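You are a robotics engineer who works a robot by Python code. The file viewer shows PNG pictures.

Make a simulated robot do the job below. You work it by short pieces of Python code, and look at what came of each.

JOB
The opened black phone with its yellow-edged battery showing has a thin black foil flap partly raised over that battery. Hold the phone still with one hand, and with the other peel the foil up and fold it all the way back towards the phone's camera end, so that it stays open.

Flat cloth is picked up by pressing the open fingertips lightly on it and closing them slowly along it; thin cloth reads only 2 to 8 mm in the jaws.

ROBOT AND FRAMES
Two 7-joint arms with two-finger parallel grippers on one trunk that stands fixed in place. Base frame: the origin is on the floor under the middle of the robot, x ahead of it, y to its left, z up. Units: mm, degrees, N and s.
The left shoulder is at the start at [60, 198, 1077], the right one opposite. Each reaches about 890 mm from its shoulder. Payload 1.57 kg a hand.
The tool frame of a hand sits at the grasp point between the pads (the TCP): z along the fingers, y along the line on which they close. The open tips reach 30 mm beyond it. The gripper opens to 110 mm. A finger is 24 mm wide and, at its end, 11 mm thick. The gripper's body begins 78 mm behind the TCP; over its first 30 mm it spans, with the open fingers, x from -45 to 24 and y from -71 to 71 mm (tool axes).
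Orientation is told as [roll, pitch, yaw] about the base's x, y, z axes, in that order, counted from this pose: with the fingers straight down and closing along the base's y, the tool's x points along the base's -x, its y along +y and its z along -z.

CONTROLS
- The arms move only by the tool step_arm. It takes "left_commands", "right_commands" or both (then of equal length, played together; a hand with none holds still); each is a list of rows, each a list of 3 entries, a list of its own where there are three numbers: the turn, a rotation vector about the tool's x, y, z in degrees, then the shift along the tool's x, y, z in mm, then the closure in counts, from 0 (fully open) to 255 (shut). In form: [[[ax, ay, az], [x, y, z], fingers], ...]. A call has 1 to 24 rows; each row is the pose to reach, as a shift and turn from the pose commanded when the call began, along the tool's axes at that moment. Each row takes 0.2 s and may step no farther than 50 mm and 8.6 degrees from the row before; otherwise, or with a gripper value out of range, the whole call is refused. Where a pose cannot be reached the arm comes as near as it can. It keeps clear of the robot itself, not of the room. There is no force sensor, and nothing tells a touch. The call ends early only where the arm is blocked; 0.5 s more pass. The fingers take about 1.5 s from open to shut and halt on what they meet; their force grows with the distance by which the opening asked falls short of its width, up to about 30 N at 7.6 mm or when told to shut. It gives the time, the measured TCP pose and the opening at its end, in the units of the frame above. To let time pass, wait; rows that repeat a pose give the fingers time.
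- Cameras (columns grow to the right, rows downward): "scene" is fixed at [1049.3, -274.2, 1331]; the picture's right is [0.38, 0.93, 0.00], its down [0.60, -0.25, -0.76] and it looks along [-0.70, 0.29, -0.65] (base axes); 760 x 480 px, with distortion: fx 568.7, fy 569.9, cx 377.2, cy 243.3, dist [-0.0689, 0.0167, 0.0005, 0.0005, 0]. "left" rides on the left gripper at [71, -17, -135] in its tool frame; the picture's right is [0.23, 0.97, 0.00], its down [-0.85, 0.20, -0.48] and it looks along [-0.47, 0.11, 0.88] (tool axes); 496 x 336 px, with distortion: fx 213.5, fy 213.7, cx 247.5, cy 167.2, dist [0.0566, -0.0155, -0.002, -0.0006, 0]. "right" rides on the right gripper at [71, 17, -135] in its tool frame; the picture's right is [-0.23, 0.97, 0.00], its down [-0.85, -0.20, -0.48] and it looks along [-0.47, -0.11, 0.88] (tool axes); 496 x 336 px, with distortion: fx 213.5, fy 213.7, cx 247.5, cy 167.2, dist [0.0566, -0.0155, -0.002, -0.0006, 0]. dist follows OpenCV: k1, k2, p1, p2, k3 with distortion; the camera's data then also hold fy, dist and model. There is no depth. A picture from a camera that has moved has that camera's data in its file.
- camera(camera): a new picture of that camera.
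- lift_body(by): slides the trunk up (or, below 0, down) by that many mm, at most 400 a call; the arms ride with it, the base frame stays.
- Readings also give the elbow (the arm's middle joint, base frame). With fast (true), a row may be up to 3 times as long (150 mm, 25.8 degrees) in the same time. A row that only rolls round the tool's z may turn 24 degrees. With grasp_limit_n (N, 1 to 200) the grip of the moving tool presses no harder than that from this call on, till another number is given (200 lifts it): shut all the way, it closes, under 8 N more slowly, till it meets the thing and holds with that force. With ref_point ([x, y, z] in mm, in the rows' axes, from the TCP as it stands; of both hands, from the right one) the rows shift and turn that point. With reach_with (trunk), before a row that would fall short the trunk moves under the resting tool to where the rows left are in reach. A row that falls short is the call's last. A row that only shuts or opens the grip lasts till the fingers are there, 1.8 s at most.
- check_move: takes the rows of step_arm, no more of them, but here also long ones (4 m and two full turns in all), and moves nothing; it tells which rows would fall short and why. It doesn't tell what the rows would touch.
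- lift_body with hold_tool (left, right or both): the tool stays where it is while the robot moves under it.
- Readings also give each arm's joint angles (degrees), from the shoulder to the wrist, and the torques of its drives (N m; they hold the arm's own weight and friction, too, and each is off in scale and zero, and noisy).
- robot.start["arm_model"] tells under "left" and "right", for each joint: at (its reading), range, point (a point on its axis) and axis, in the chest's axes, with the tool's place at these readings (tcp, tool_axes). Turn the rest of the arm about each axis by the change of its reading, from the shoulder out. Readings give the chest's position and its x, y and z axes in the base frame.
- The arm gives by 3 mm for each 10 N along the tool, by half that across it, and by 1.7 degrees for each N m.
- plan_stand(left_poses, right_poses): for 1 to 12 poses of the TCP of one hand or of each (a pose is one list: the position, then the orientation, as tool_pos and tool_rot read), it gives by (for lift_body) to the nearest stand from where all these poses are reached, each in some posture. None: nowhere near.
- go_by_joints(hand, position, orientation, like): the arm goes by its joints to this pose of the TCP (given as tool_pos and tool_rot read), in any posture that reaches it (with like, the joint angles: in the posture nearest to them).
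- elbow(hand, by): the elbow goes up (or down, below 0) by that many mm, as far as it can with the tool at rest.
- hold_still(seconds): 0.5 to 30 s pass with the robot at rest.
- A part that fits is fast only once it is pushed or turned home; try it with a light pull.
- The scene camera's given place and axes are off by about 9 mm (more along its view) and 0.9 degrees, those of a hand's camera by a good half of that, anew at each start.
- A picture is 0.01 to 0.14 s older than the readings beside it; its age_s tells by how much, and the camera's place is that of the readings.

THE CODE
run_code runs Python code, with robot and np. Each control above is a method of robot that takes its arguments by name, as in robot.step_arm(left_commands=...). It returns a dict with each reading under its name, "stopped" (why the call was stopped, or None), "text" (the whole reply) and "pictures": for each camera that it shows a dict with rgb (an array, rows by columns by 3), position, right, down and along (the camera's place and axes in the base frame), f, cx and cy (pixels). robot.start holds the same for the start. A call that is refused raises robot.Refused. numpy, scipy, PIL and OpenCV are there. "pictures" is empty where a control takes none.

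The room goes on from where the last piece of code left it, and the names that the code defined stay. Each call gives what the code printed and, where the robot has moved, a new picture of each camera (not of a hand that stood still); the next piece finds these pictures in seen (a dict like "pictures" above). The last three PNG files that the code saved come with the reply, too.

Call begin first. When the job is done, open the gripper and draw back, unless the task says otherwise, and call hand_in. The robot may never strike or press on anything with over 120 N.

Request:
begin()

```text
The code runs in /workdir/runs/start0.
t: 0.0
left_tool_pos: [497.4, 133.5, 1047.2]
left_tool_rot: [0.1, 0.1, 0.0]
left_opening: 110.1
left_joint angles: [-34.4, 20.2, -21.2, 94.2, -12.9, 72.2, 18.6]
left_joint torques: [-6.11, -7.11, 2.97, -6.03, 0.03, -0.12, -0.06]
left_elbow: [181.9, 229.6, 1364.2]
right_tool_pos: [492.4, -215.3, 966.3]
right_tool_rot: [0.1, 0.1, 0.0]
right_opening: 110.0
right_joint angles: [0.0, 18.0, 4.6, 104.9, -24.7, 61.1, 17.3]
right_joint torques: [-5.5, -11.33, 2.79, -4.4, -0.07, -0.17, 0.09]
right_elbow: [188.7, -289.4, 1344.1]
trunk travel left (down, up): [-525.0, 65.0]
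chest position: [2.3, -1.2, 1076.7]
chest axes: [[1.0, -0.0002, -0.0017], [0.0002, 1.0, 0.0003], [0.0017, -0.0003, 1.0]]
at 0 s; pictures: scene, right, left
```

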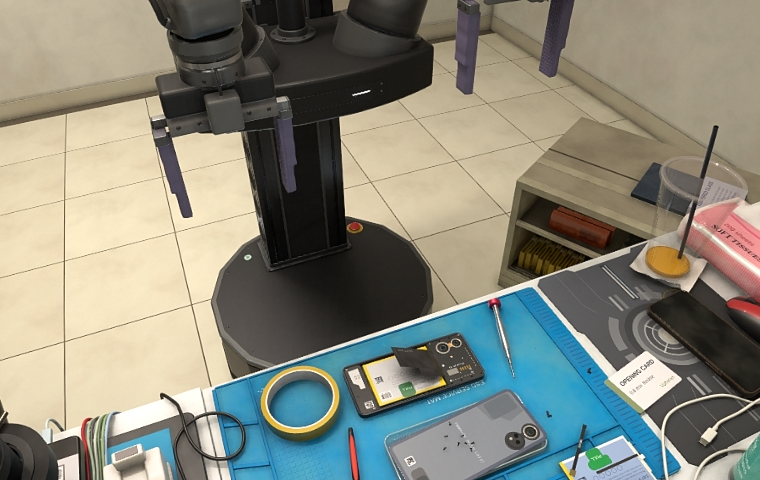

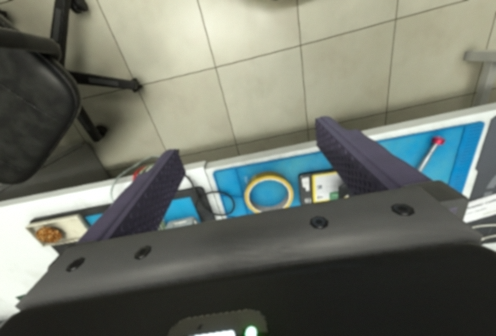

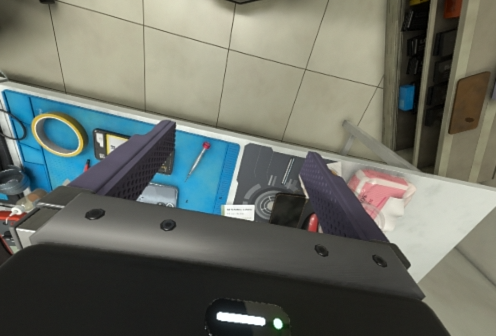

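```python
import numpy as np, cv2, json
from PIL import Image
s=robot.start
print(s.keys())
for k,v in s['pictures'].items():
    print(k,{a:(b if a!='rgb' else b.shape) for a,b in v.items()})
print(s['arm_model'])
im=s['pictures']['scene']['rgb']
Image.fromarray(im[290:480,300:560]).resize((1300,950),Image.LANCZOS).save('z.png')
```

```text
dict_keys(['stopped', 'text', 't', 'left_tool_pos', 'left_tool_rot', 'left_opening', 'left_joint angles', 'left_joint torques', 'left_elbow', 'right_tool_pos', 'right_tool_rot', 'right_opening', 'right_joint angles', 'right_joint torques', 'right_elbow', 'trunk travel left (down, up)', 'chest position', 'chest axes', 'pictures', 'arm_model'])
scene {'position': array([1049.3, -274.2, 1331. ]), 'right': array([0.3785, 0.9256, 0.    ]), 'down': array([ 0.6034, -0.2468, -0.7583]), 'along': array([-0.7019,  0.287 , -0.6519]), 'f': 568.7, 'cx': 377.2, 'cy': 243.3, 'fy': 569.9, 'dist': array([-0.0689,  0.0167,  0.0005,  0.0005,  0.    ]), 'model': 'radial', 'age_s': 0.025, 'rgb': (480, 760, 3)}
right {'position': array([ 420.2, -199.4, 1102.4]), 'right': array([ 2.279e-01,  9.737e-01, -9.000e-04]), 'down': array([ 0.8549, -0.1995,  0.4789]), 'along': array([ 0.4661, -0.1099, -0.8779]), 'f': 213.5, 'cx': 247.5, 'cy': 167.2, 'fy': 213.7, 'dist': array([ 0.0566, -0.0155, -0.002 , -0.0006,  0.    ]), 'model': 'radial', 'age_s': 0.043, 'rgb': (336, 496, 3)}
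left {'position': array([ 427.5,  115.6, 1183.7]), 'right': array([-2.270e-01,  9.739e-01, -6.000e-04]), 'down': array([0.8559, 0.1999, 0.477 ]), 'along': array([ 0.4647,  0.1078, -0.8789]), 'f': 213.5, 'cx': 247.5, 'cy': 167.2, 'fy': 213.7, 'dist': array([ 0.0566, -0.0155, -0.002 , -0.0006,  0.    ]), 'model': 'radial', 'age_s': 0.038, 'rgb': (336, 496, 3)}
{'left': {'at': [-34.4, 20.23, -21.2, 94.24, -12.88, 72.18, 18.61], 'range': [[-129.0, 129.0], [-84.0, 118.0], [-147.0, 147.0], [2.0, 147.0], [-164.0, 164.0], [-81.0, 81.0], [-172.0, 172.0]], 'point': [[58.4, 143.7, -150.3], [58.2, 198.7, 0.3], [84.4, 211.5, 88.0], [179.0, 230.7, 284.1], [288.5, 202.3, 285.0], [494.2, 133.1, 215.9], [494.4, 133.0, 145.9]], 'axis': [[-0.0016, 0.3432, 0.9393], [0.5655, 0.775, -0.2822], [-0.2838, -0.1384, -0.9489], [0.2471, 0.9455, -0.2119], [-0.903, 0.304, 0.3037], [0.3193, 0.9477, 0.0005], [-0.0024, 0.0003, 1.0]], 'slides': [False, False, False, False, False, False, False], 'tcp': [494.8, 133.0, -27.1], 'tool_axes': [[-1.0, 0.0002, -0.0024], [0.0002, 1.0, -0.0003], [0.0024, -0.0003, -1.0]]}, 'right': {'at': [-0.01, 18.02, 4.65, 104.87, -24.66, 61.13, 17.25], 'range': [[-129.0, 129.0], [-84.0, 118.0], [-147.0, 147.0], [2.0, 147.0], [-164.0, 164.0], [-81.0, 81.0], [-172.0, 172.0]], 'point': [[58.4, -143.2, -150.2], [58.2, -198.1, 0.4], [86.6, -228.2, 83.0], [187.2, -291.9, 266.3], [296.5, -273.8, 243.5], [487.3, -214.7, 134.0], [487.5, -214.7, 64.0]], 'axis': [[0.0016, 0.3427, -0.9395], [-0.0007, 0.9395, 0.3427], [0.3079, -0.3258, 0.8939], [-0.0778, 0.9278, 0.3649], [0.8375, 0.2594, -0.481], [-0.2964, 0.9551, -0.001], [0.0024, -0.0003, -1.0]], 'slides': [False, False, False, False, False, False, False], 'tcp': [487.9, -214.8, -109.0], 'tool_axes': [[-1.0, 0.0002, -0.0024], [0.0002, 1.0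, -0.0003], [0.0024, -0.0003, -1.0]]}}
at 0 s; pictures: z.png
```

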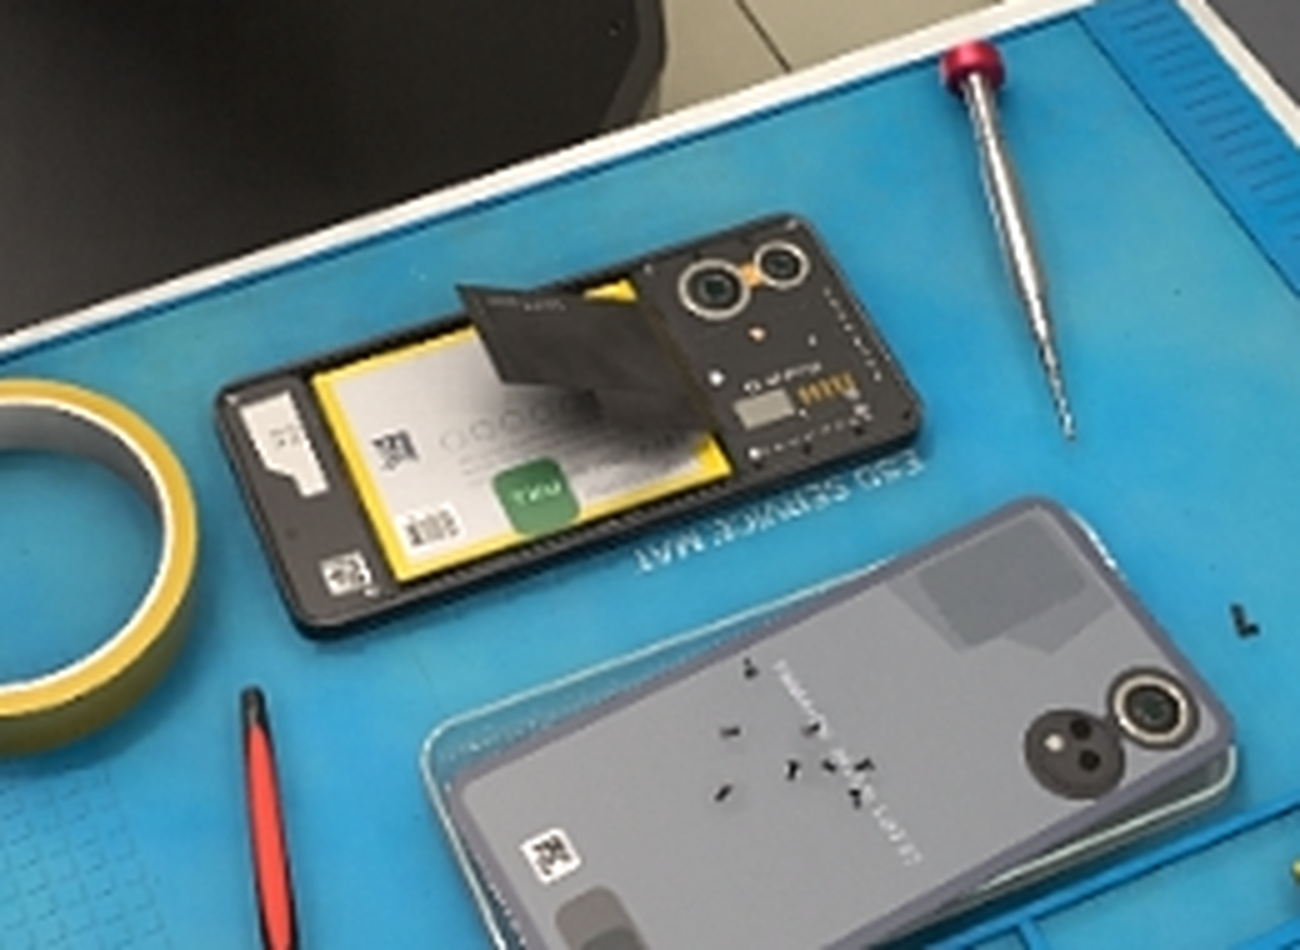

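```python
from scipy.spatial.transform import Rotation as Rot
def K(p): return np.array([[p['f'],0,p['cx']],[0,p['fy'],p['cy']],[0,0,1.]])
def RC(p): return np.array([p['right'],p['down'],p['along']])
def ray(p,uv):
    n=cv2.undistortPoints(np.array([[uv]],float),K(p),np.array(p['dist'],float))[0,0]
    d=RC(p).T@np.array([n[0],n[1],1.]); return np.array(p['position'],float),d/np.linalg.norm(d)
def onz(p,uv,z):
    o,d=ray(p,uv); return o+d*(z-o[2])/d[2]
def proj(p,X):
    X=np.atleast_2d(np.array(X,float)); c=(X-p['position'])@RC(p).T
    return cv2.projectPoints(c,np.zeros(3),np.zeros(3),K(p),np.array(p['dist'],float))[0][:,0]
def tri(obs):
    A=np.zeros((3,3));b=np.zeros(3);rs=[ray(p,uv) for p,uv in obs]
    for o,d in rs:
        M=np.eye(3)-np.outer(d,d);A+=M;b+=M@o
    X=np.linalg.solve(A,b)
    return X,[round(float(np.linalg.norm(np.cross(X-o,d))),1) for o,d in rs]
def zoom(p,box,s,name,gam=1.0,step=10,marks=None):
    x0,y0,x1,y1=box
    im=p['rgb'][y0:y1,x0:x1]
    im=(255*(im/255.)**gam).astype(np.uint8)
    im=cv2.resize(im,None,fx=s,fy=s,interpolation=cv2.INTER_CUBIC).copy()
    for x in range((x0//step+1)*step,x1,step):
        X=int((x-x0+.5)*s);cv2.line(im,(X,0),(X,8),(255,0,0),1);cv2.putText(im,str(x),(X-12,20),0,.35,(255,60,60),1)
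    for y in range((y0//step+1)*step,y1,step):
        Y=int((y-y0+.5)*s);cv2.line(im,(0,Y),(8,Y),(255,0,0),1);cv2.putText(im,str(y),(10,Y+4),0,.35,(255,60,60),1)
    if marks is not None:
        for u,v in marks: cv2.circle(im,(int((u-x0+.5)*s),int((v-y0+.5)*s)),3,(255,0,255),1)
    Image.fromarray(im).save(name)
np.set_printoptions(precision=1,suppress=True)
P0=s['pictures']
zoom(P0['left'],(0,80,260,240),5,'a.png')
zoom(P0['right'],(220,110,480,240),5,'b.png')
print(tri([(P0['scene'],(494.5,303)),(P0['left'],(207,145)),(P0['right'],(438,141))]))
print(tri([(P0['scene'],(300,400)),(P0['left'],(58,134)),(P0['right'],(268,192))]))
```

```text
(array([618.7,  72. , 767.8]), [1.9, 3.1, 3.2])
(array([ 662.2, -215.5,  764.8]), [2.4, 2.1, 0.8])
at 0 s; pictures: a.png, b.png
```

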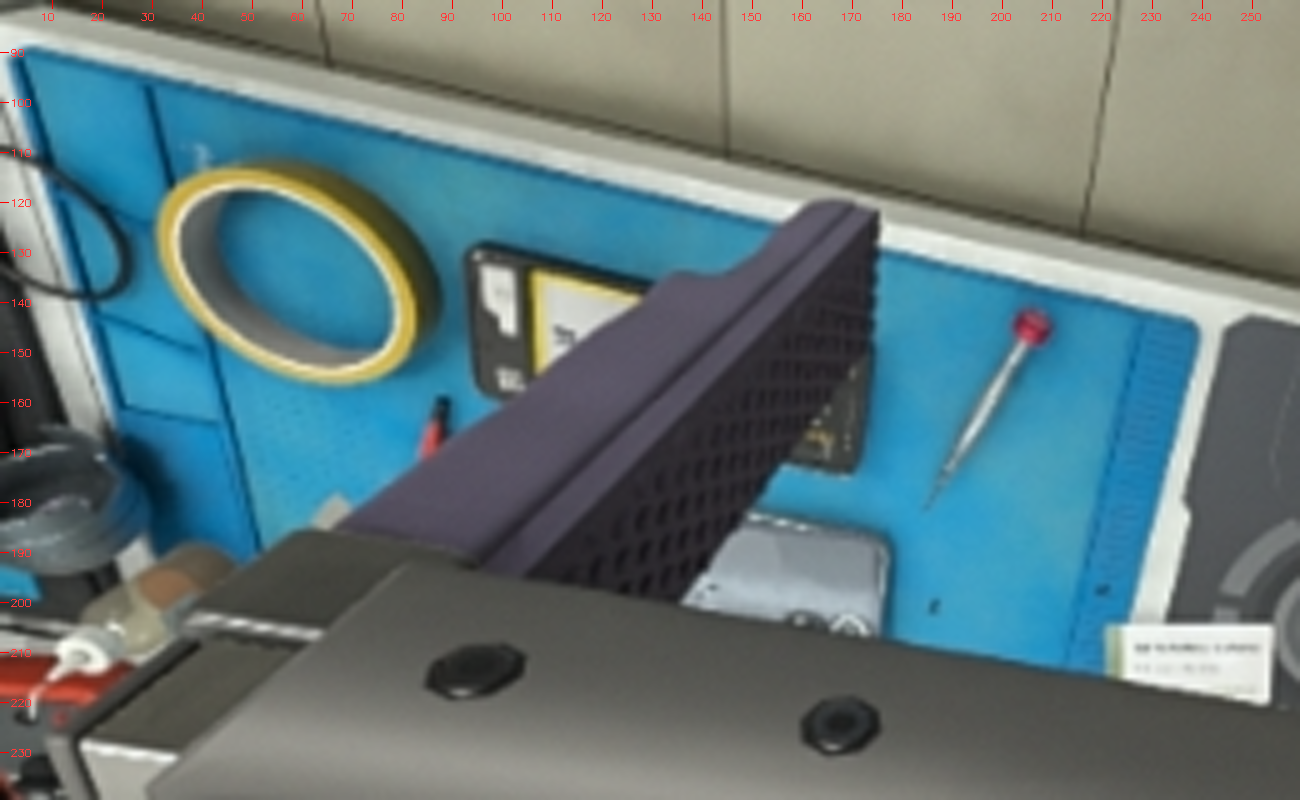

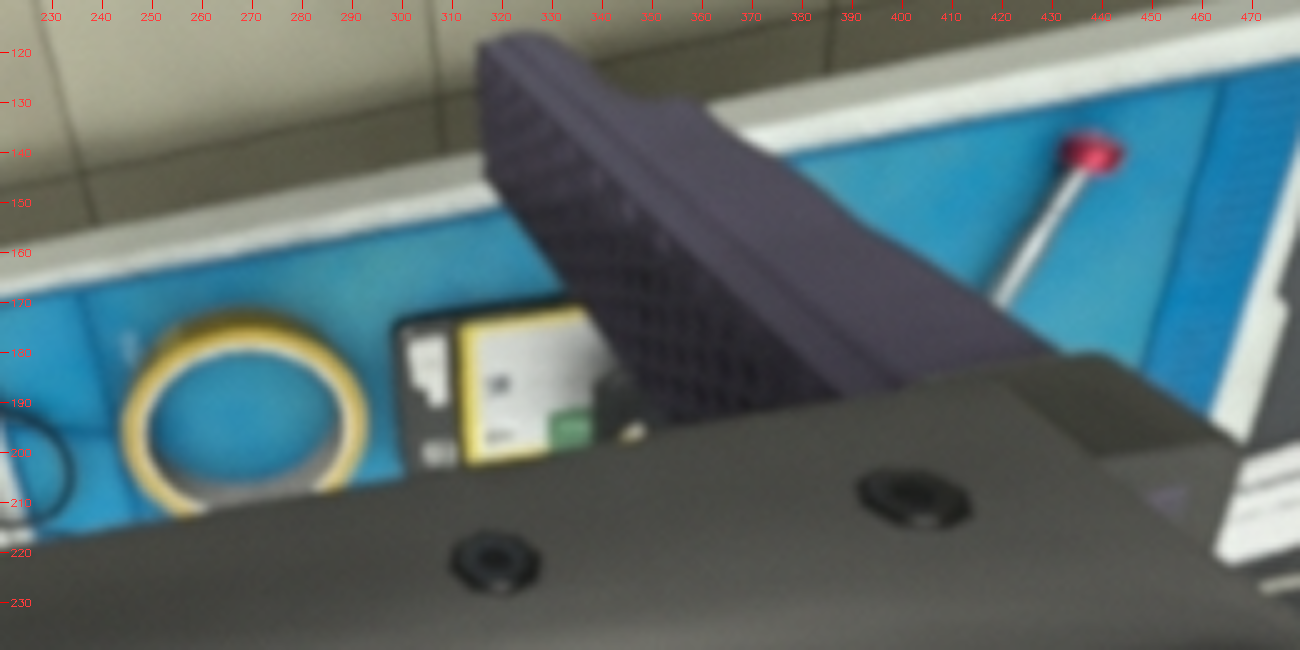

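```python
def zs(x,y): return (300+x/5-.5,290+y/5-.5)
sc=P0['scene']
for n,xy,z in [('ph BL near',(213,385),766),('ph far bottom',(303,635),766),('ph cam near',(808,208),766),('ph cam far',(928,420),766),
 ('batt1',(312,375),766),('batt2',(400,582),766),('batt3',(732,475),766),('batt4',(630,280),766),('hinge a',(640,298),766),('hinge b',(715,430),766),
 ('tip a',(457,285),790),('tip b',(503,383),790),('tape edge',(198,520),773),('red tool',(252,690),760),('cover',(425,740),762),('cover2',(1040,497),765),('screwdr tip',(1072,440),760)]:
    print(n,onz(sc,zs(*xy),z))
print(tri([(sc,zs(312,375)),(P0['left'],(106,133.5)),(P0['right'],(311.5,174))]))
print(tri([(sc,zs(400,582)),(P0['right'],(313,202.5))]))
```

```text
ph BL near [ 637.9 -152.3  766. ]
ph far bottom [ 711.2 -156.9  766. ]
ph cam near [643.2   9.2 766. ]
ph cam far [713.4   4.1 766. ]
batt1 [ 644.2 -128.8  766. ]
batt2 [ 706.6 -131.3  766. ]
batt3 [709.4 -47.1 766. ]
batt4 [647.  -43.8 766. ]
hinge a [653.1 -44.  766. ]
hinge b [696.2 -44.9 766. ]
tip a [649.6 -92.9 790. ]
tip b [680.4 -94.5 790. ]
tape edge [ 677.9 -170.   773. ]
red tool [ 716.5 -171.3  760. ]
cover [ 743.7 -140.6  762. ]
cover2 [742.4  17.9 765. ]
screwdr tip [728.6  36.5 760. ]
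(array([ 641.2, -129.4,  762.1]), [1.6, 0.8, 1.3])
(array([ 706.1, -132.6,  764.9]), [1.6, 1.6])
at 0 s; pictures: none, as the robot has not moved
```

```python
R0=np.diag([-1.,1,-1])
def Rm(rpy): return Rot.from_euler('xyz',rpy,degrees=True).as_matrix()@R0
def rpy(R): return Rot.from_matrix(R@R0.T).as_euler('xyz',degrees=True)
last=s
cmd={h:[np.array(s[h+'_tool_pos'],float),Rm(s[h+'_tool_rot']),0] for h in('left','right')}
def rep(r):
    global last
    last=r
    for h in('left','right'):
        if h+'_tool_pos' in r: print(h,r[h+'_tool_pos'],r[h+'_tool_rot'],'open',r[h+'_opening'],'q',r[h+'_joint angles'],'tq',r[h+'_joint torques'])
    print('t',r.get('t'),'stopped',r.get('stopped'))
def resync(h,r=None):
    r=r or last
    cmd[h][0]=np.array(r[h+'_tool_pos'],float);cmd[h][1]=Rm(r[h+'_tool_rot'])
def rows_for(h,poses):
    p0,Ra,_=cmd[h]
    return [[[float(a) for a in Rot.from_matrix(Ra.T@R).as_rotvec(degrees=True)],[float(a) for a in Ra.T@(np.array(p)-p0)],int(g)] for p,R,g in poses]
def interp(p0,Ra,p1,Rb,g,ds=30,da=6):
    rv=Rot.from_matrix(Ra.T@Rb).as_rotvec()
    n=max(1,int(np.ceil(np.linalg.norm(p1-p0)/ds)),int(np.ceil(np.degrees(np.linalg.norm(rv))/da)))
    return [(p0+(p1-p0)*i/n,Ra@Rot.from_rotvec(rv*i/n).as_matrix(),g) for i in range(1,n+1)]
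def play(h,poses,quiet=False,**kw):
    for i in range(0,len(poses),24):
        ch=poses[i:i+24]
        r=robot.step_arm(**{h+'_commands':rows_for(h,ch)},**kw)
        cmd[h]=[np.array(ch[-1][0],float),ch[-1][1],ch[-1][2]]
        if r['stopped']:
            print(r['text']);rep(r);resync(h,r);raise RuntimeError('stopped')
    global last
    last=r
    if not quiet: rep(r)
    return r
def move(h,p=None,R=None,g=None,ds=30,da=6,**kw):
    p0,Ra,g0=cmd[h]
    p=p0 if p is None else np.array(p,float)
    R=Ra if R is None else (Rm(R) if np.ndim(R)==1 else R)
    g=g0 if g is None else g
    return play(h,interp(p0,Ra,p,R,g,ds,da),**kw)
def chk(h,poses):
    r=robot.check_move(**{h+'_commands':rows_for(h,poses)});print(r['text']);return r
def cam(c): return robot.camera(camera=c)['pictures'][c]
print(onz(sc,(380,329),757),onz(sc,(500,290),757),onz(sc,(250,376),757))
r=move('left',[640,-20,900],[0,0,0])
V={'L1':cam('left'),'S1':cam('scene')}
zoom(V['L1'],(130,80,330,220),6,'a.png',0.7)
```

```text
[592.9 -83.6 757. ] [591.  101.3 757. ] [ 602.6 -260.   757. ]
left [640.4, -20.3, 901.3] [0.2, 0.1, 0.0] open 110.1 q [-27.4, 68.4, -15.0, 44.6, -5.0, 75.1, 22.4] tq [-9.8, -14.32, 0.65, -6.05, -0.01, -0.17, -0.04]
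right [492.4, -215.7, 966.5] [0.2, 0.1, 0.0] open 110.0 q [0.0, 17.9, 4.7, 104.9, -24.6, 61.2, 17.2] tq [-5.56, -11.17, 3.0, -4.64, -0.11, -0.2, 0.1]
t 2.9 stopped None
at 3 s; pictures: scene, left, a.png
```

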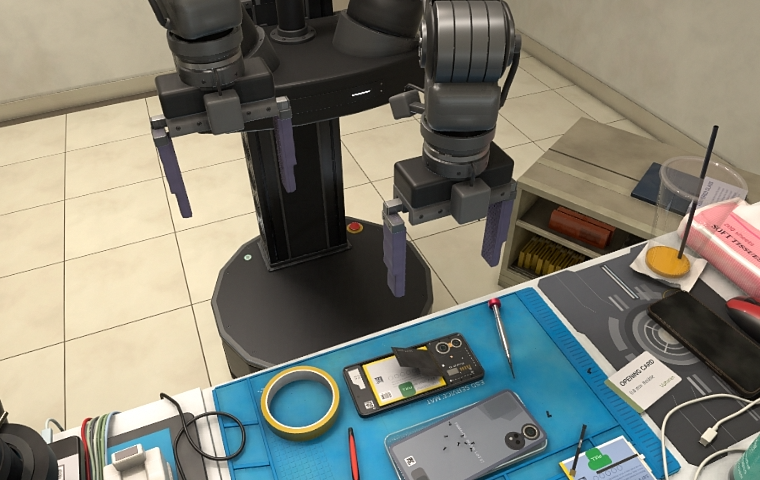

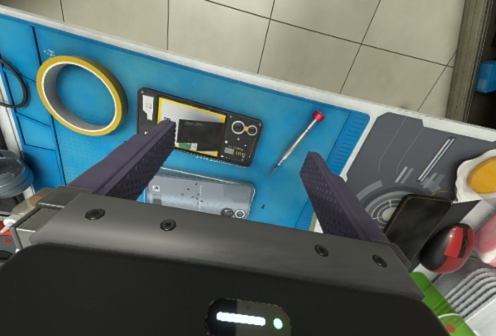

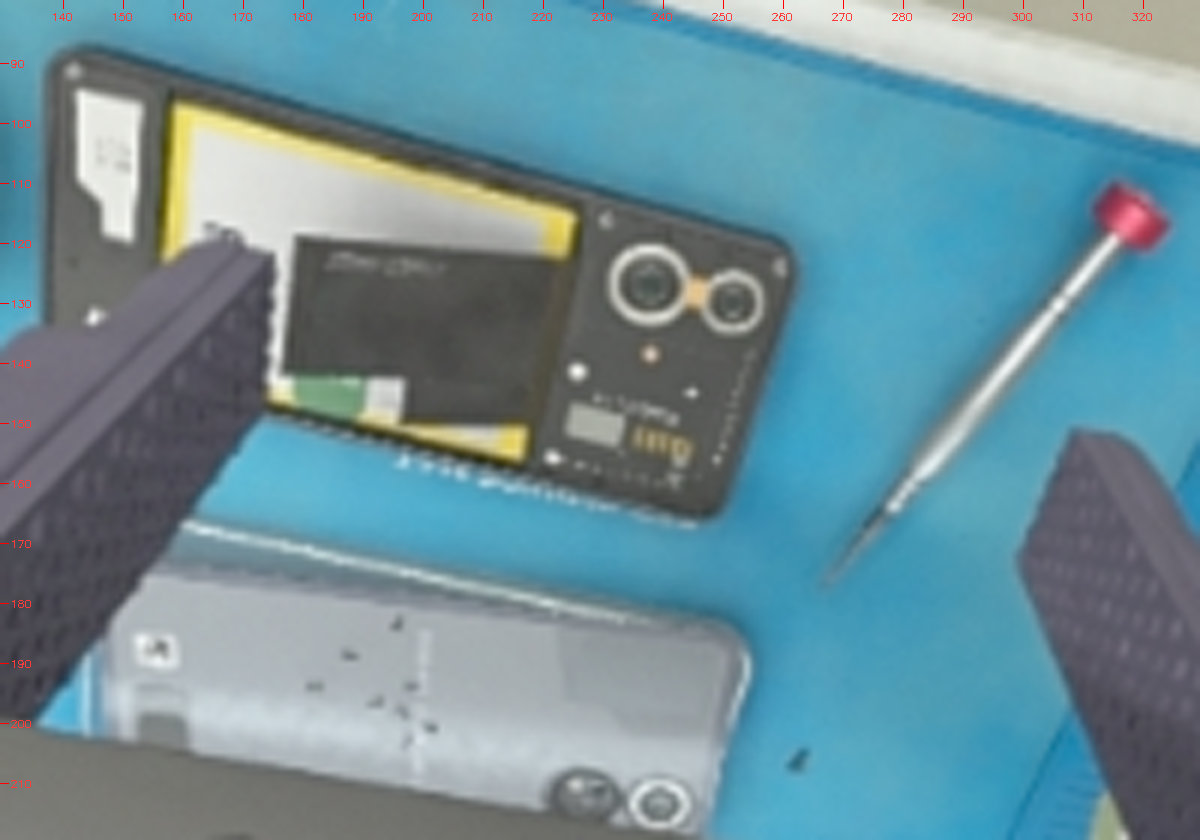

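```python
r=move('left',[660,-65,850],[0,-15,0])
V['L2']=cam('left');V['S2']=cam('scene')
zoom(V['L2'],(150,60,350,200),6,'a.png',0.7)
r=move('left',[630,-65,850],[0,-50,0])
V['L3']=cam('left');V['S3']=cam('scene')
zoom(V['L3'],(150,60,350,200),6,'b.png',0.7)
```

```text
left [660.5, -66.9, 851.3] [-0.1, -15.0, 0.1] open 110.1 q [-34.7, 68.5, -18.8, 58.5, -9.1, 49.8, 31.3] tq [-9.47, -14.2, 0.34, -6.04, -0.07, -0.44, -0.04]
right [492.5, -215.7, 966.5] [0.2, 0.1, 0.0] open 110.0 q [0.0, 18.0, 4.7, 104.9, -24.6, 61.2, 17.2] tq [-5.08, -11.2, 2.9, -4.25, -0.05, -0.17, 0.05]
t 4.0 stopped None
left [629.8, -65.4, 851.9] [-0.1, -50.2, 0.0] open 110.1 q [-73.3, 78.0, -54.1, 100.2, -9.8, -3.8, 64.3] tq [-6.55, -10.58, -9.38, -3.82, 0.14, -0.43, -0.03]
right [492.5, -215.8, 966.4] [0.2, 0.1, 0.0] open 110.0 q [0.0, 18.1, 4.7, 104.7, -24.6, 61.3, 17.3] tq [-5.84, -10.8, 2.82, -4.68, -0.11, -0.29, 0.09]
t 5.6 stopped None
at 6 s; pictures: scene, left, a.png, b.png
```

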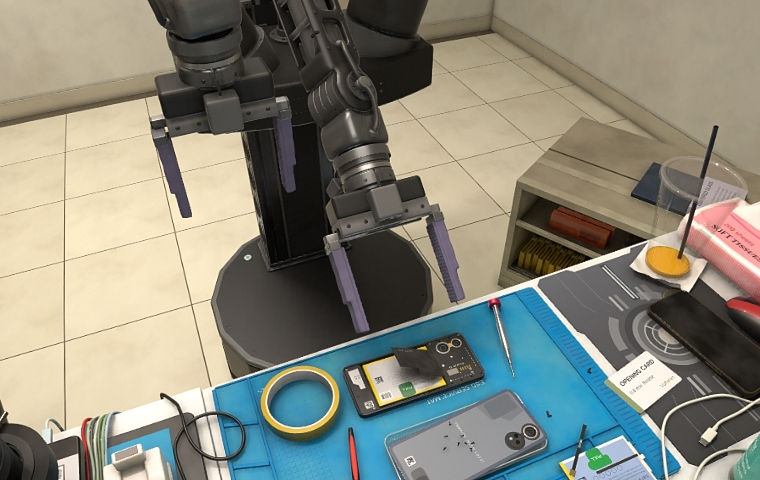

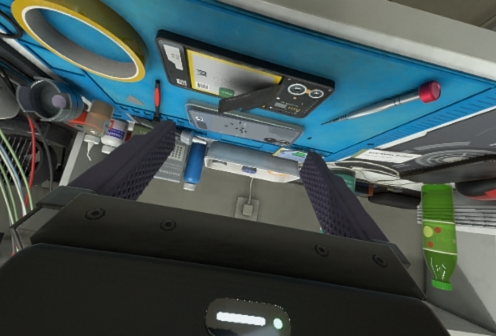

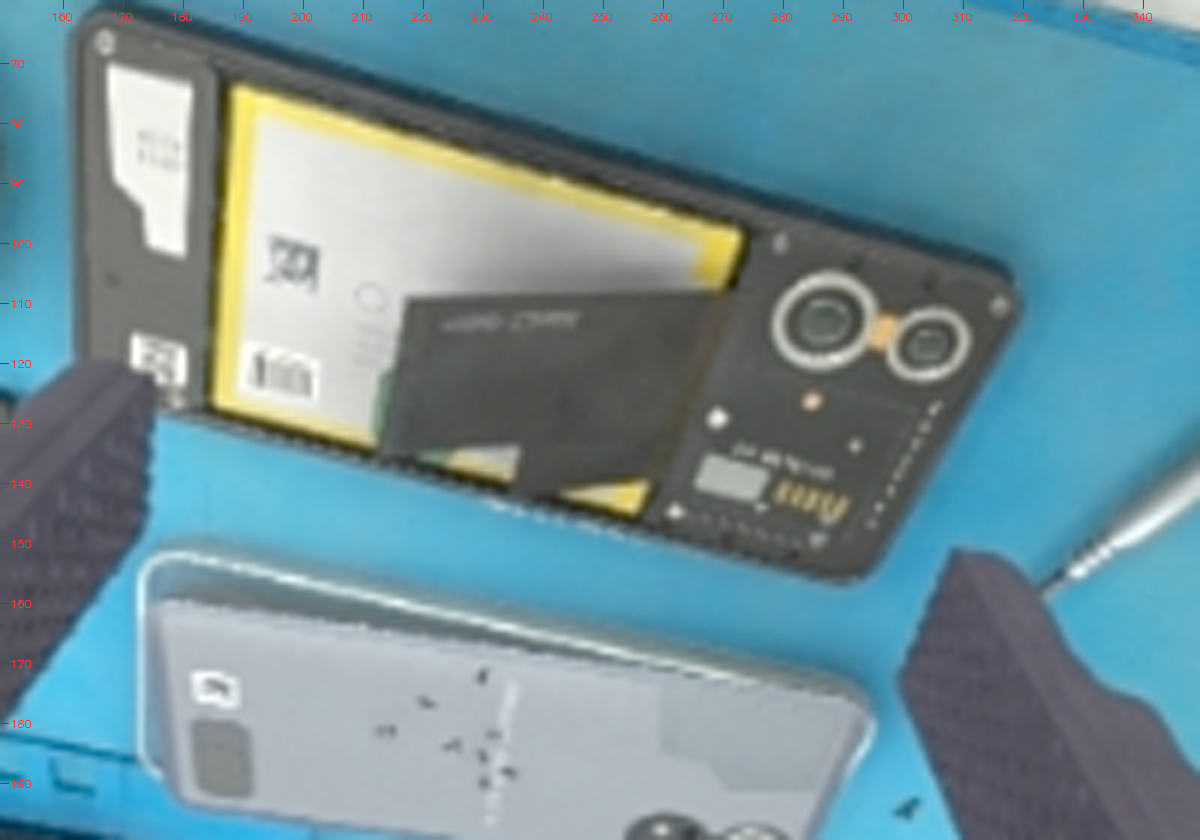

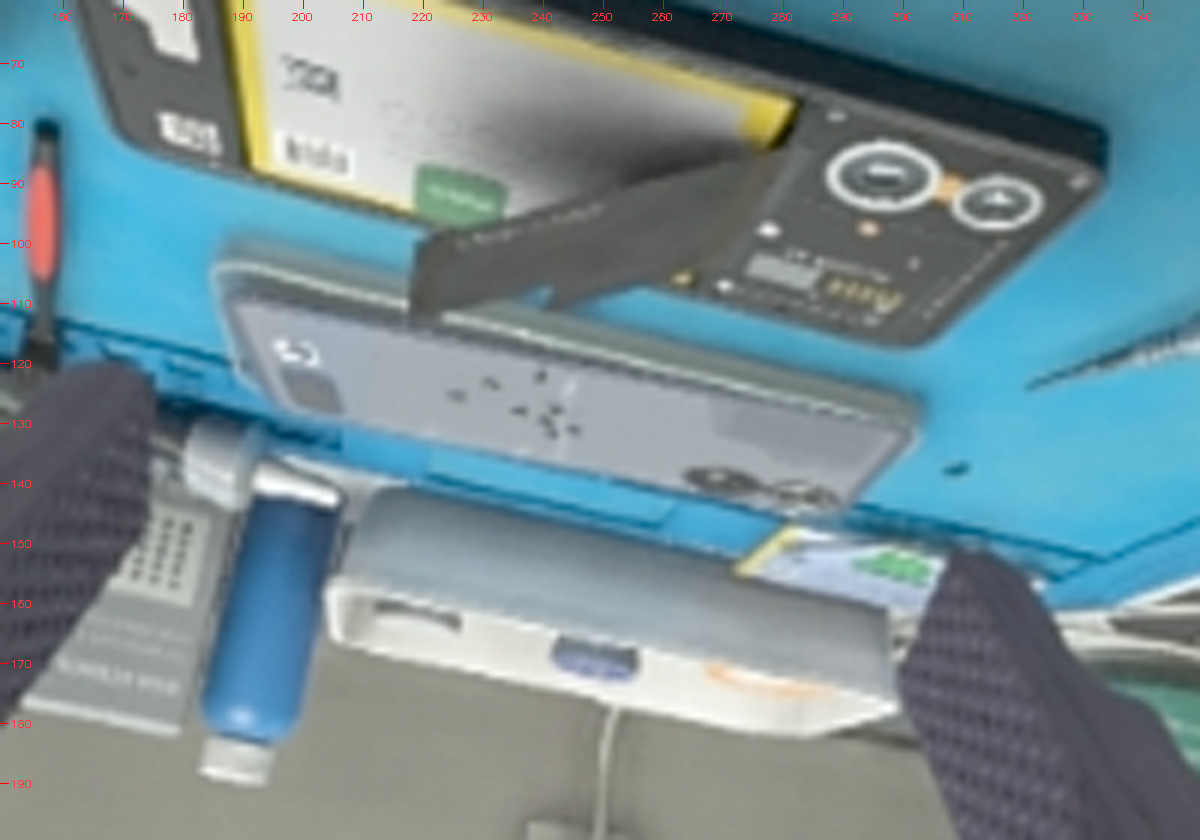

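```python
r=move('left',[680,-55,850],[0,-20,-45])
V['L4']=cam('left');V['S4']=cam('scene')
zoom(V['L4'],(150,20,350,180),6,'a.png',0.7)
r=move('left',[680,-70,850],[25,-25,15])
V['L5']=cam('left');V['S5']=cam('scene')
zoom(V['L5'],(110,20,310,180),6,'b.png',0.7)
```

```text
left [679.1, -55.9, 851.4] [0.1, -19.9, -45.3] open 110.1 q [-11.1, 65.1, 14.0, 60.9, -30.8, 46.2, -12.1] tq [-9.22, -13.7, 6.3, -5.53, 0.04, -0.42, -0.08]
right [492.4, -215.5, 966.5] [0.1, 0.1, 0.0] open 110.0 q [0.0, 17.9, 4.7, 105.0, -24.6, 61.2, 17.3] tq [-5.43, -11.47, 2.9, -4.88, -0.1, -0.1, 0.06]
t 7.8 stopped None
left [677.7, -68.5, 851.2] [21.1, -22.5, 4.9] open 110.1 q [-33.4, 96.2, -14.3, 11.9, -33.1, 81.1, 47.6] tq [-9.36, -15.51, -0.46, -6.06, -0.46, -0.19, -0.07]
right [491.2, -215.5, 966.4] [0.2, 0.1, 0.0] open 110.0 q [-0.3, 17.9, 4.4, 104.9, -24.5, 61.2, 17.2] tq [-5.27, -11.38, 2.76, -4.76, -0.08, -0.13, 0.11]
t 10.8 stopped None
at 11 s; pictures: scene, left, a.png, b.png
```

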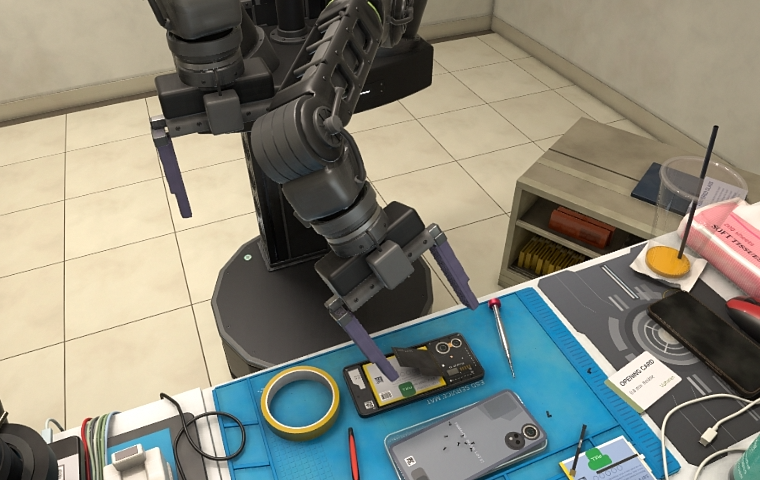

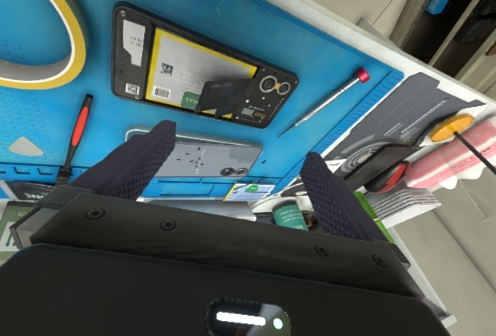

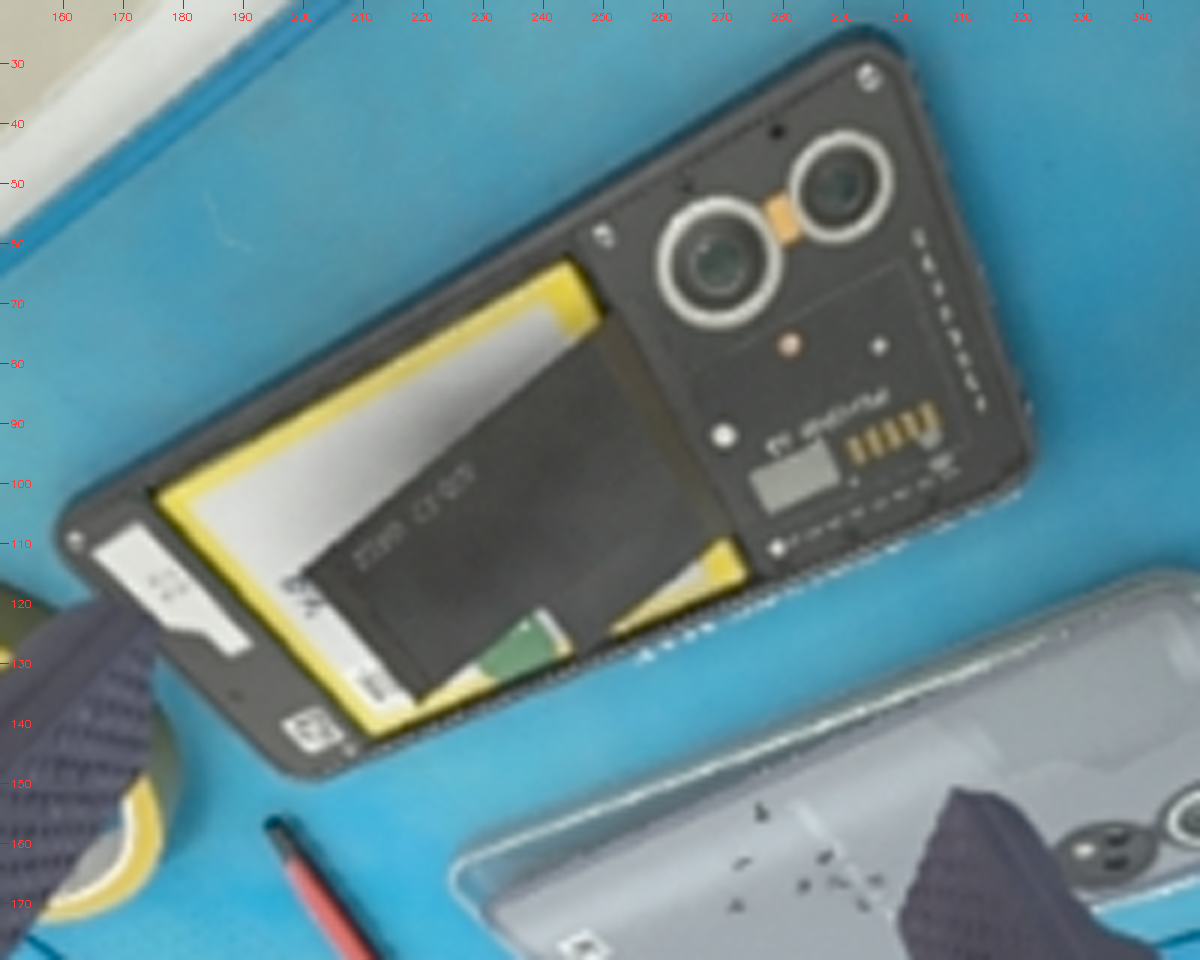

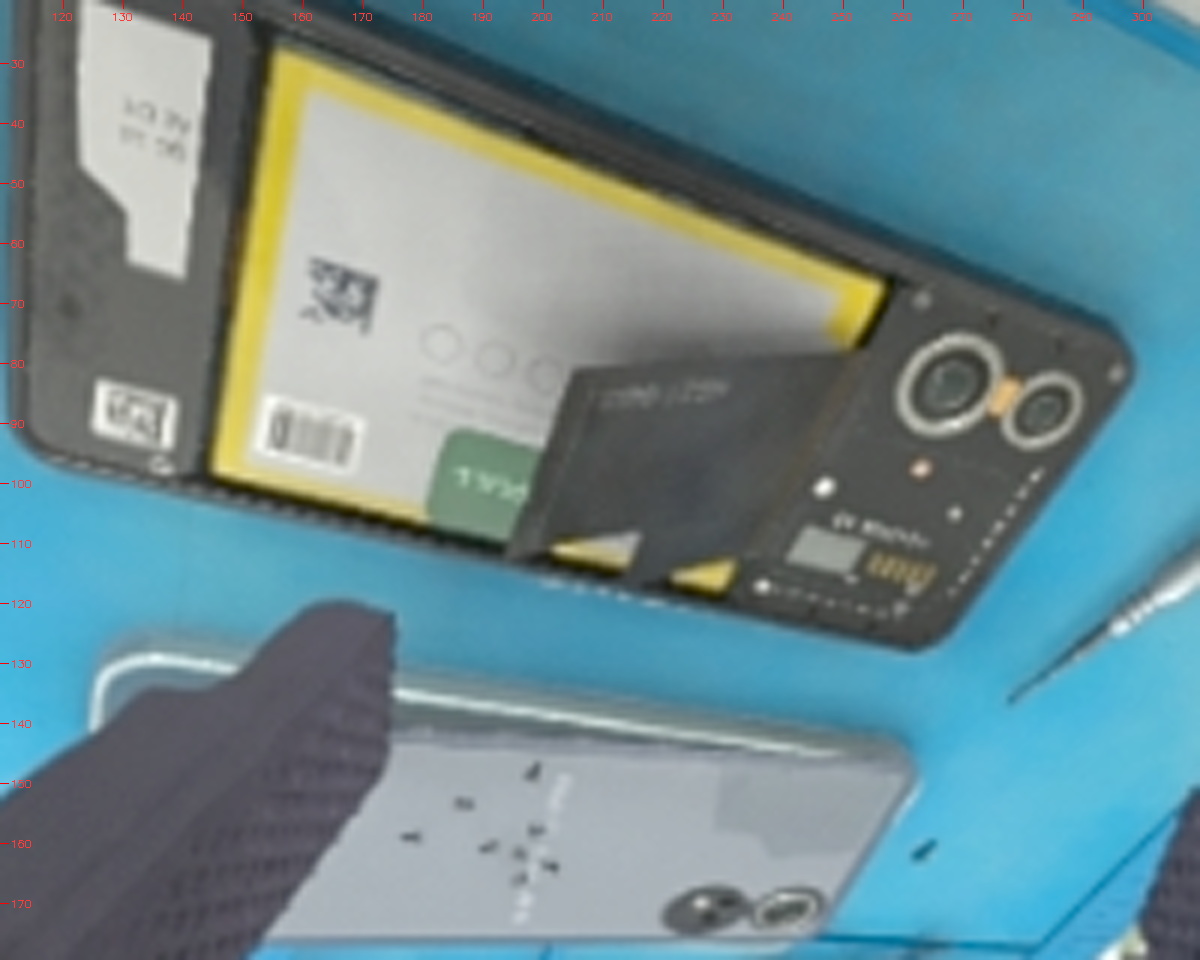

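```python
print(r['text'])
from scipy.optimize import least_squares
def Z(x0,y0,s,d): return {k:(x0+v[0]/s-.5,y0+v[1]/s-.5) for k,v in d.items()}
OBS={}
OBS['L1']=Z(130,80,6,dict(b1=(172,98),b4=(580,210),b3=(524,464),l1=(650,284),l2=(733,301),wd=(577,371),sf=(552,457),od=(651,353),sb=(73,71),ta=(296,235),tb=(281,375),ni=(405,379),no=(400,424),hb=(530,426),ms=(797,760),sc=(780,266),sn=(606,218)))
OBS['L2']=Z(150,60,6,dict(b1=(232,83),b4=(745,231),b3=(638,516),b2=(213,408),l1=(824,320),l2=(927,344),wd=(717,418),sf=(675,511),od=(812,401),sb=(105,42),ta=(405,297),tb=(381,456),ni=(520,444),no=(513,494),ha=(725,291),hb=(652,479),ms=(907,808),sc=(999,304),sn=(781,242)))
OBS['L3']=Z(150,60,6,dict(b4=(797,99),b2=(250,173),l1=(884,176),l2=(996,202),wd=(768,229),sf=(724,286),od=(868,228),ta=(415,241),tb=(410,322),ni=(553,287),no=(547,309),ms=(957,468),sc=(1078,181),sn=(836,116)))
OBS['L4']=Z(150,20,6,dict(b1=(155,494),b2=(371,739),b3=(750,577),b4=(568,259),l1=(718,262),l2=(840,186),wd=(724,435),sf=(777,548),od=(790,344),sb=(75,540),ta=(303,571),tb=(420,704),ni=(543,607),ha=(606,317),hb=(728,537),sc=(868,76),sn=(602,235)))
OBS['L5']=Z(110,20,6,dict(b1=(275,46),b2=(211,474),b3=(725,593),b4=(888,283),l1=(950,385),l2=(1041,410),wd=(824,487),sf=(763,586),od=(921,468),ta=(573,369),tb=(505,560),ni=(642,531),ha=(856,348),hb=(738,560),ms=(923,851),sc=(1115,373),sn=(922,299)))
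OBS['S1']=Z(300,290,5,dict(b1=(312,375),b2=(400,582),b3=(732,475),b4=(630,280),l1=(714,289),l2=(781,264),wd=(716,378),sf=(754,453),od=(757,333),sb=(233,398),ta=(457,285),tb=(503,383),ms=(1243,622),sc=(790,223),sn=(649,269)))
CAL={'L':np.zeros(6),'S':np.zeros(6),'R':np.zeros(6)}
def cor(p,c):
    R=RC(p);q=dict(p);q['position']=np.array(p['position'])+R.T@c[:3]
    Rn=Rot.from_rotvec(np.radians(c[3:])).as_matrix().T@R
    q['right'],q['down'],q['along']=Rn;return q
def BA():
    names=sorted({k for o in OBS.values() for k in o if sum(k in oo for oo in OBS.values())>1})
    X0=np.array([tri([(V[v],o[n]) for v,o in OBS.items() if n in o])[0] for n in names])
    vs=list(OBS)
    def f(x):
        C={'L':x[:6],'S':x[6:12],'R':x[12:18]};E=x[18:18+6*len(vs)].reshape(-1,6);X=x[18+6*len(vs):].reshape(-1,3);res=[]
        for i,(v,o) in enumerate(OBS.items()):
            p=cor(cor(V[v],C[v[0]]),E[i]);ks=[k for k in o if k in names]
            res.append(((proj(p,X[[names.index(k) for k in ks]])-np.array([o[k] for k in ks]))/0.4).ravel())
        res+= [x[:6]/[3,3,3,.4,.4,.4],x[6:12]/[6,6,6,.6,.6,.6],x[12:18]/[3,3,3,.4,.4,.4],(E/[.5,.5,.5,.1,.1,.1]).ravel()]
        return np.concatenate(res)
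    so=least_squares(f,np.r_[np.zeros(18+6*len(vs)),X0.ravel()],loss='soft_l1')
    x=so.x;CAL.update(L=x[:6],S=x[6:12],R=x[12:18])
    cov=np.linalg.inv(so.jac.T@so.jac);sd=np.sqrt(np.diag(cov))[18+6*len(vs):].reshape(-1,3)
    print('rms',np.sqrt(np.mean(so.fun**2)),CAL)
    PT=dict(zip(names,x[18+6*len(vs):].reshape(-1,3)))
    for n,e in zip(names,sd): print(n,PT[n],e)
    return PT
PT=BA()
```

```text
t: 10.8
left_tool_pos: [677.7, -68.5, 851.2]
left_tool_rot: [21.1, -22.5, 4.9]
left_opening: 110.1
left_joint angles: [-33.4, 96.2, -14.3, 11.9, -33.1, 81.1, 47.6]
left_joint torques: [-9.36, -15.51, -0.46, -6.06, -0.46, -0.19, -0.07]
left_elbow: [317.5, 26.2, 1067.2]
left hand out of reach, approached as far as the arm can: row 12 (row 12: joint 6 at its end (1 is at the shoulder); short by 3.0 mm and 7.0 degrees)
right_tool_pos: [491.2, -215.5, 966.4]
right_tool_rot: [0.2, 0.1, 0.0]
right_opening: 110.0
right_joint angles: [-0.3, 17.9, 4.4, 104.9, -24.5, 61.2, 17.2]
right_joint torques: [-5.27, -11.38, 2.76, -4.76, -0.08, -0.13, 0.11]
right_elbow: [190.6, -293.4, 1344.1]
left joints allow a turn about the tool's z of: [220.0, -40.0]
trunk travel left (down, up): [-525.0, 65.0]
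chest position: [2.7, -2.1, 1076.4]
chest axes: [[1.0, 0.0, -0.0021], [0.0, 1.0, 0.0011], [0.0021, -0.0011, 1.0]]
rms 0.48809236649038684 {'L': array([ 3.6, -1.1, -3.5, -0.5,  0. ,  0. ]), 'S': array([ 2.1, -1.1,  0.2, -0.3,  0. ,  0.9]), 'R': array([ 0.,  0., -0., -0.,  0.,  0.])}
b1 [ 643.6 -129.5  760.7] [0.9 1.  1.4]
b2 [ 706.  -132.2  760.5] [0.9 1.  1.3]
b3 [710.2 -46.6 759.5] [0.9 1.  1.4]
b4 [647.  -44.1 759.5] [0.8 1.  1.3]
ha [657.7 -44.2 760. ] [0.9 1.  1.5]
hb [701.3 -46.4 758.9] [1.  1.  1.7]
l1 [659.  -25.6 760.2] [0.8 1.  1.3]
l2 [658.9  -6.4 760. ] [0.9 1.1 1.3]
ms [789.6  44.9 751.6] [1.2 1.5 1.6]
ni [686.3 -73.7 778.2] [0.8 1.  1.3]
no [697.9 -73.4 777.2] [1.1 1.  1.4]
od [675.4 -22.  759.6] [0.8 1.1 1.3]
sb [ 642.5 -149.2  760.5] [0.9 1.1 1.4]
sc [648.6   2.1 760.4] [0.9 1.1 1.3]
sf [706.9 -39.8 759.7] [0.8 1.  1.3]
sn [646.9 -38.  760.7] [0.8 1.  1.3]
ta [654.9 -95.6 791.9] [0.8 1.  1.2]
tb [685.4 -96.5 791.4] [0.8 1.  1.2]
wd [683.5 -37.8 759.6] [0.8 1.  1.3]
at 11 s; pictures: none, as the robot has not moved
```

```python
resync('left')
r=move('left',[600,20,900],[0,-25,0])
AM=s['arm_model']
def fk(h,q,dz=0):
    m=AM[h];R=np.eye(3);t=np.zeros(3);pts=[]
    for a,p,ax,qq in zip(m['at'],m['point'],m['axis'],q):
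        p=np.array(p);ax=np.array(ax)/np.linalg.norm(ax)
        pts.append(R@p+t)
        Rj=Rot.from_rotvec(ax*np.radians(qq-a)).as_matrix()
        t=t+R@(p-Rj@p);R=R@Rj
    C=np.array(s['chest axes']).T;c=np.array(s['chest position'])+[0,0,dz]
    return C@(R@np.array(m['tcp'])+t)+c, C@R@np.array(m['tool_axes']).T, np.array(pts)@C.T+c
def ik(h,p,R,q0,dz=0,w=0.02):
    rg=np.array(AM[h]['range']);mid=rg.mean(1);hw=(rg[:,1]-rg[:,0])/2
    def f(q):
        a,b,_=fk(h,q,dz)
        return np.r_[a-p,5*Rot.from_matrix(b.T@R).as_rotvec(degrees=True),w*20*((q-mid)/hw)**5]
    so=least_squares(f,np.clip(q0,rg[:,0]+1,rg[:,1]-1),bounds=(rg[:,0],rg[:,1]),max_nfev=80)
    return so.x,np.linalg.norm(so.fun[:6])
print(fk('left',r['left_joint angles'])[0])
yawp=np.radians(-2.3)
ea=np.array([np.cos(yawp),np.sin(yawp),0]);el=np.array([-np.sin(yawp),np.cos(yawp),0]);ez=np.array([0,0,1.])
H=np.array([657.7,-44.2,760.])
def Rhold(t,f=0):
    t=np.radians(t);z=el*np.sin(t)-ez*np.cos(t);x=el*np.cos(t)+ez*np.sin(t);R=np.array([x,np.cross(z,x),z]).T
    return R@Rot.from_euler('x',f,degrees=True).as_matrix()
for dz in(30,0,-50,-100):
  for t in(10,20,30,40,50):
    R=Rhold(t);p=np.array([674,-142,757.])-30*R[:,2]
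    q,e=ik('right',p,R,[20,70,0,40,0,70,90],dz);print(dz,t,q,round(e,1))
L=lambda v:cor(V[v],CAL[v[0]])
for uv in[(380,329),(500,290),(250,376)]: print(onz(L('S1'),uv,749))
zoom(V['S3'],(310,170,480,350),6,'a.png',0.8)
```

```text
left [598.6, 20.3, 899.1] [0.2, -25.1, -0.2] open 110.1 q [-38.9, 42.0, -20.5, 99.5, -31.1, 28.0, 46.6] tq [-6.61, -9.93, 1.54, -5.75, -0.05, -0.4, -0.09]
right [491.3, -215.1, 966.6] [0.2, 0.1, 0.0] open 110.0 q [-0.1, 18.0, 4.6, 104.8, -24.6, 61.3, 17.2] tq [-5.77, -10.58, 2.8, -4.31, -0.21, -0.18, 0.13]
t 12.7 stopped None
[597.2  19.8 901.4]
30 10 [ 0.6 72.5 -2.7 47.9 -8.7 59.3 95.3] 0.0
30 20 [ 5.8 72.3 -0.8 47.3  0.9 59.5 85.6] 0.0
30 30 [14.2 74.8  9.5 43.8  0.9 62.5 80. ] 0.0
30 40 [20.7 80.5 18.6 36.1  1.2 68.4 74.8] 0.0
30 50 [22.4 92.7 28.4 15.8  0.  81.  70.6] 0.8
0 10 [ -3.9  69.3 -10.7  49.7  -0.   60.9  92.4] 0.0
0 20 [ 4.9 68.6 -0.7 49.5  0.8 61.1 86.6] 0.0
0 30 [13.7 70.7 10.  46.8  0.6 63.4 81.5] 0.0
0 40 [20.8 75.7 19.6 40.9  0.7 68.2 76.6] 0.0
0 50 [24.7 84.  27.9 29.3  1.  76.4 72.3] 0.0
-50 10 [ -6.2  64.4 -11.9  50.9   0.8  65.   92.9] 0.0
-50 20 [ 3.3 63.3 -0.6 51.3  0.6 64.6 88.3] 0.0
-50 30 [12.6 65.  10.7 49.6  0.4 66.1 83.9] 0.0
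-50 40 [20.4 69.2 20.8 45.6  0.5 69.4 79.6] 0.0
-50 50 [25.9 75.8 29.8 38.4  0.4 74.9 75.7] 0.0
-100 10 [ -7.7  60.6 -12.1  49.8   0.4  70.1  93.8] 0.0
-100 20 [ 1.8 59.2 -0.4 50.8  0.4 69.3 90. ] 0.0
-100 30 [11.3 60.4 11.3 50.   0.2 70.  86.2] 0.0
-100 40 [19.7 64.1 22.  47.3  0.2 72.2 82.6] 0.0
-100 50 [26.  69.9 31.5 42.5  0.2 75.9 79.2] 0.0
[590.9 -82.5 749. ]
[593.  102.5 749. ]
[ 596.9 -260.6  749. ]
at 13 s; pictures: scene, left, a.png
```

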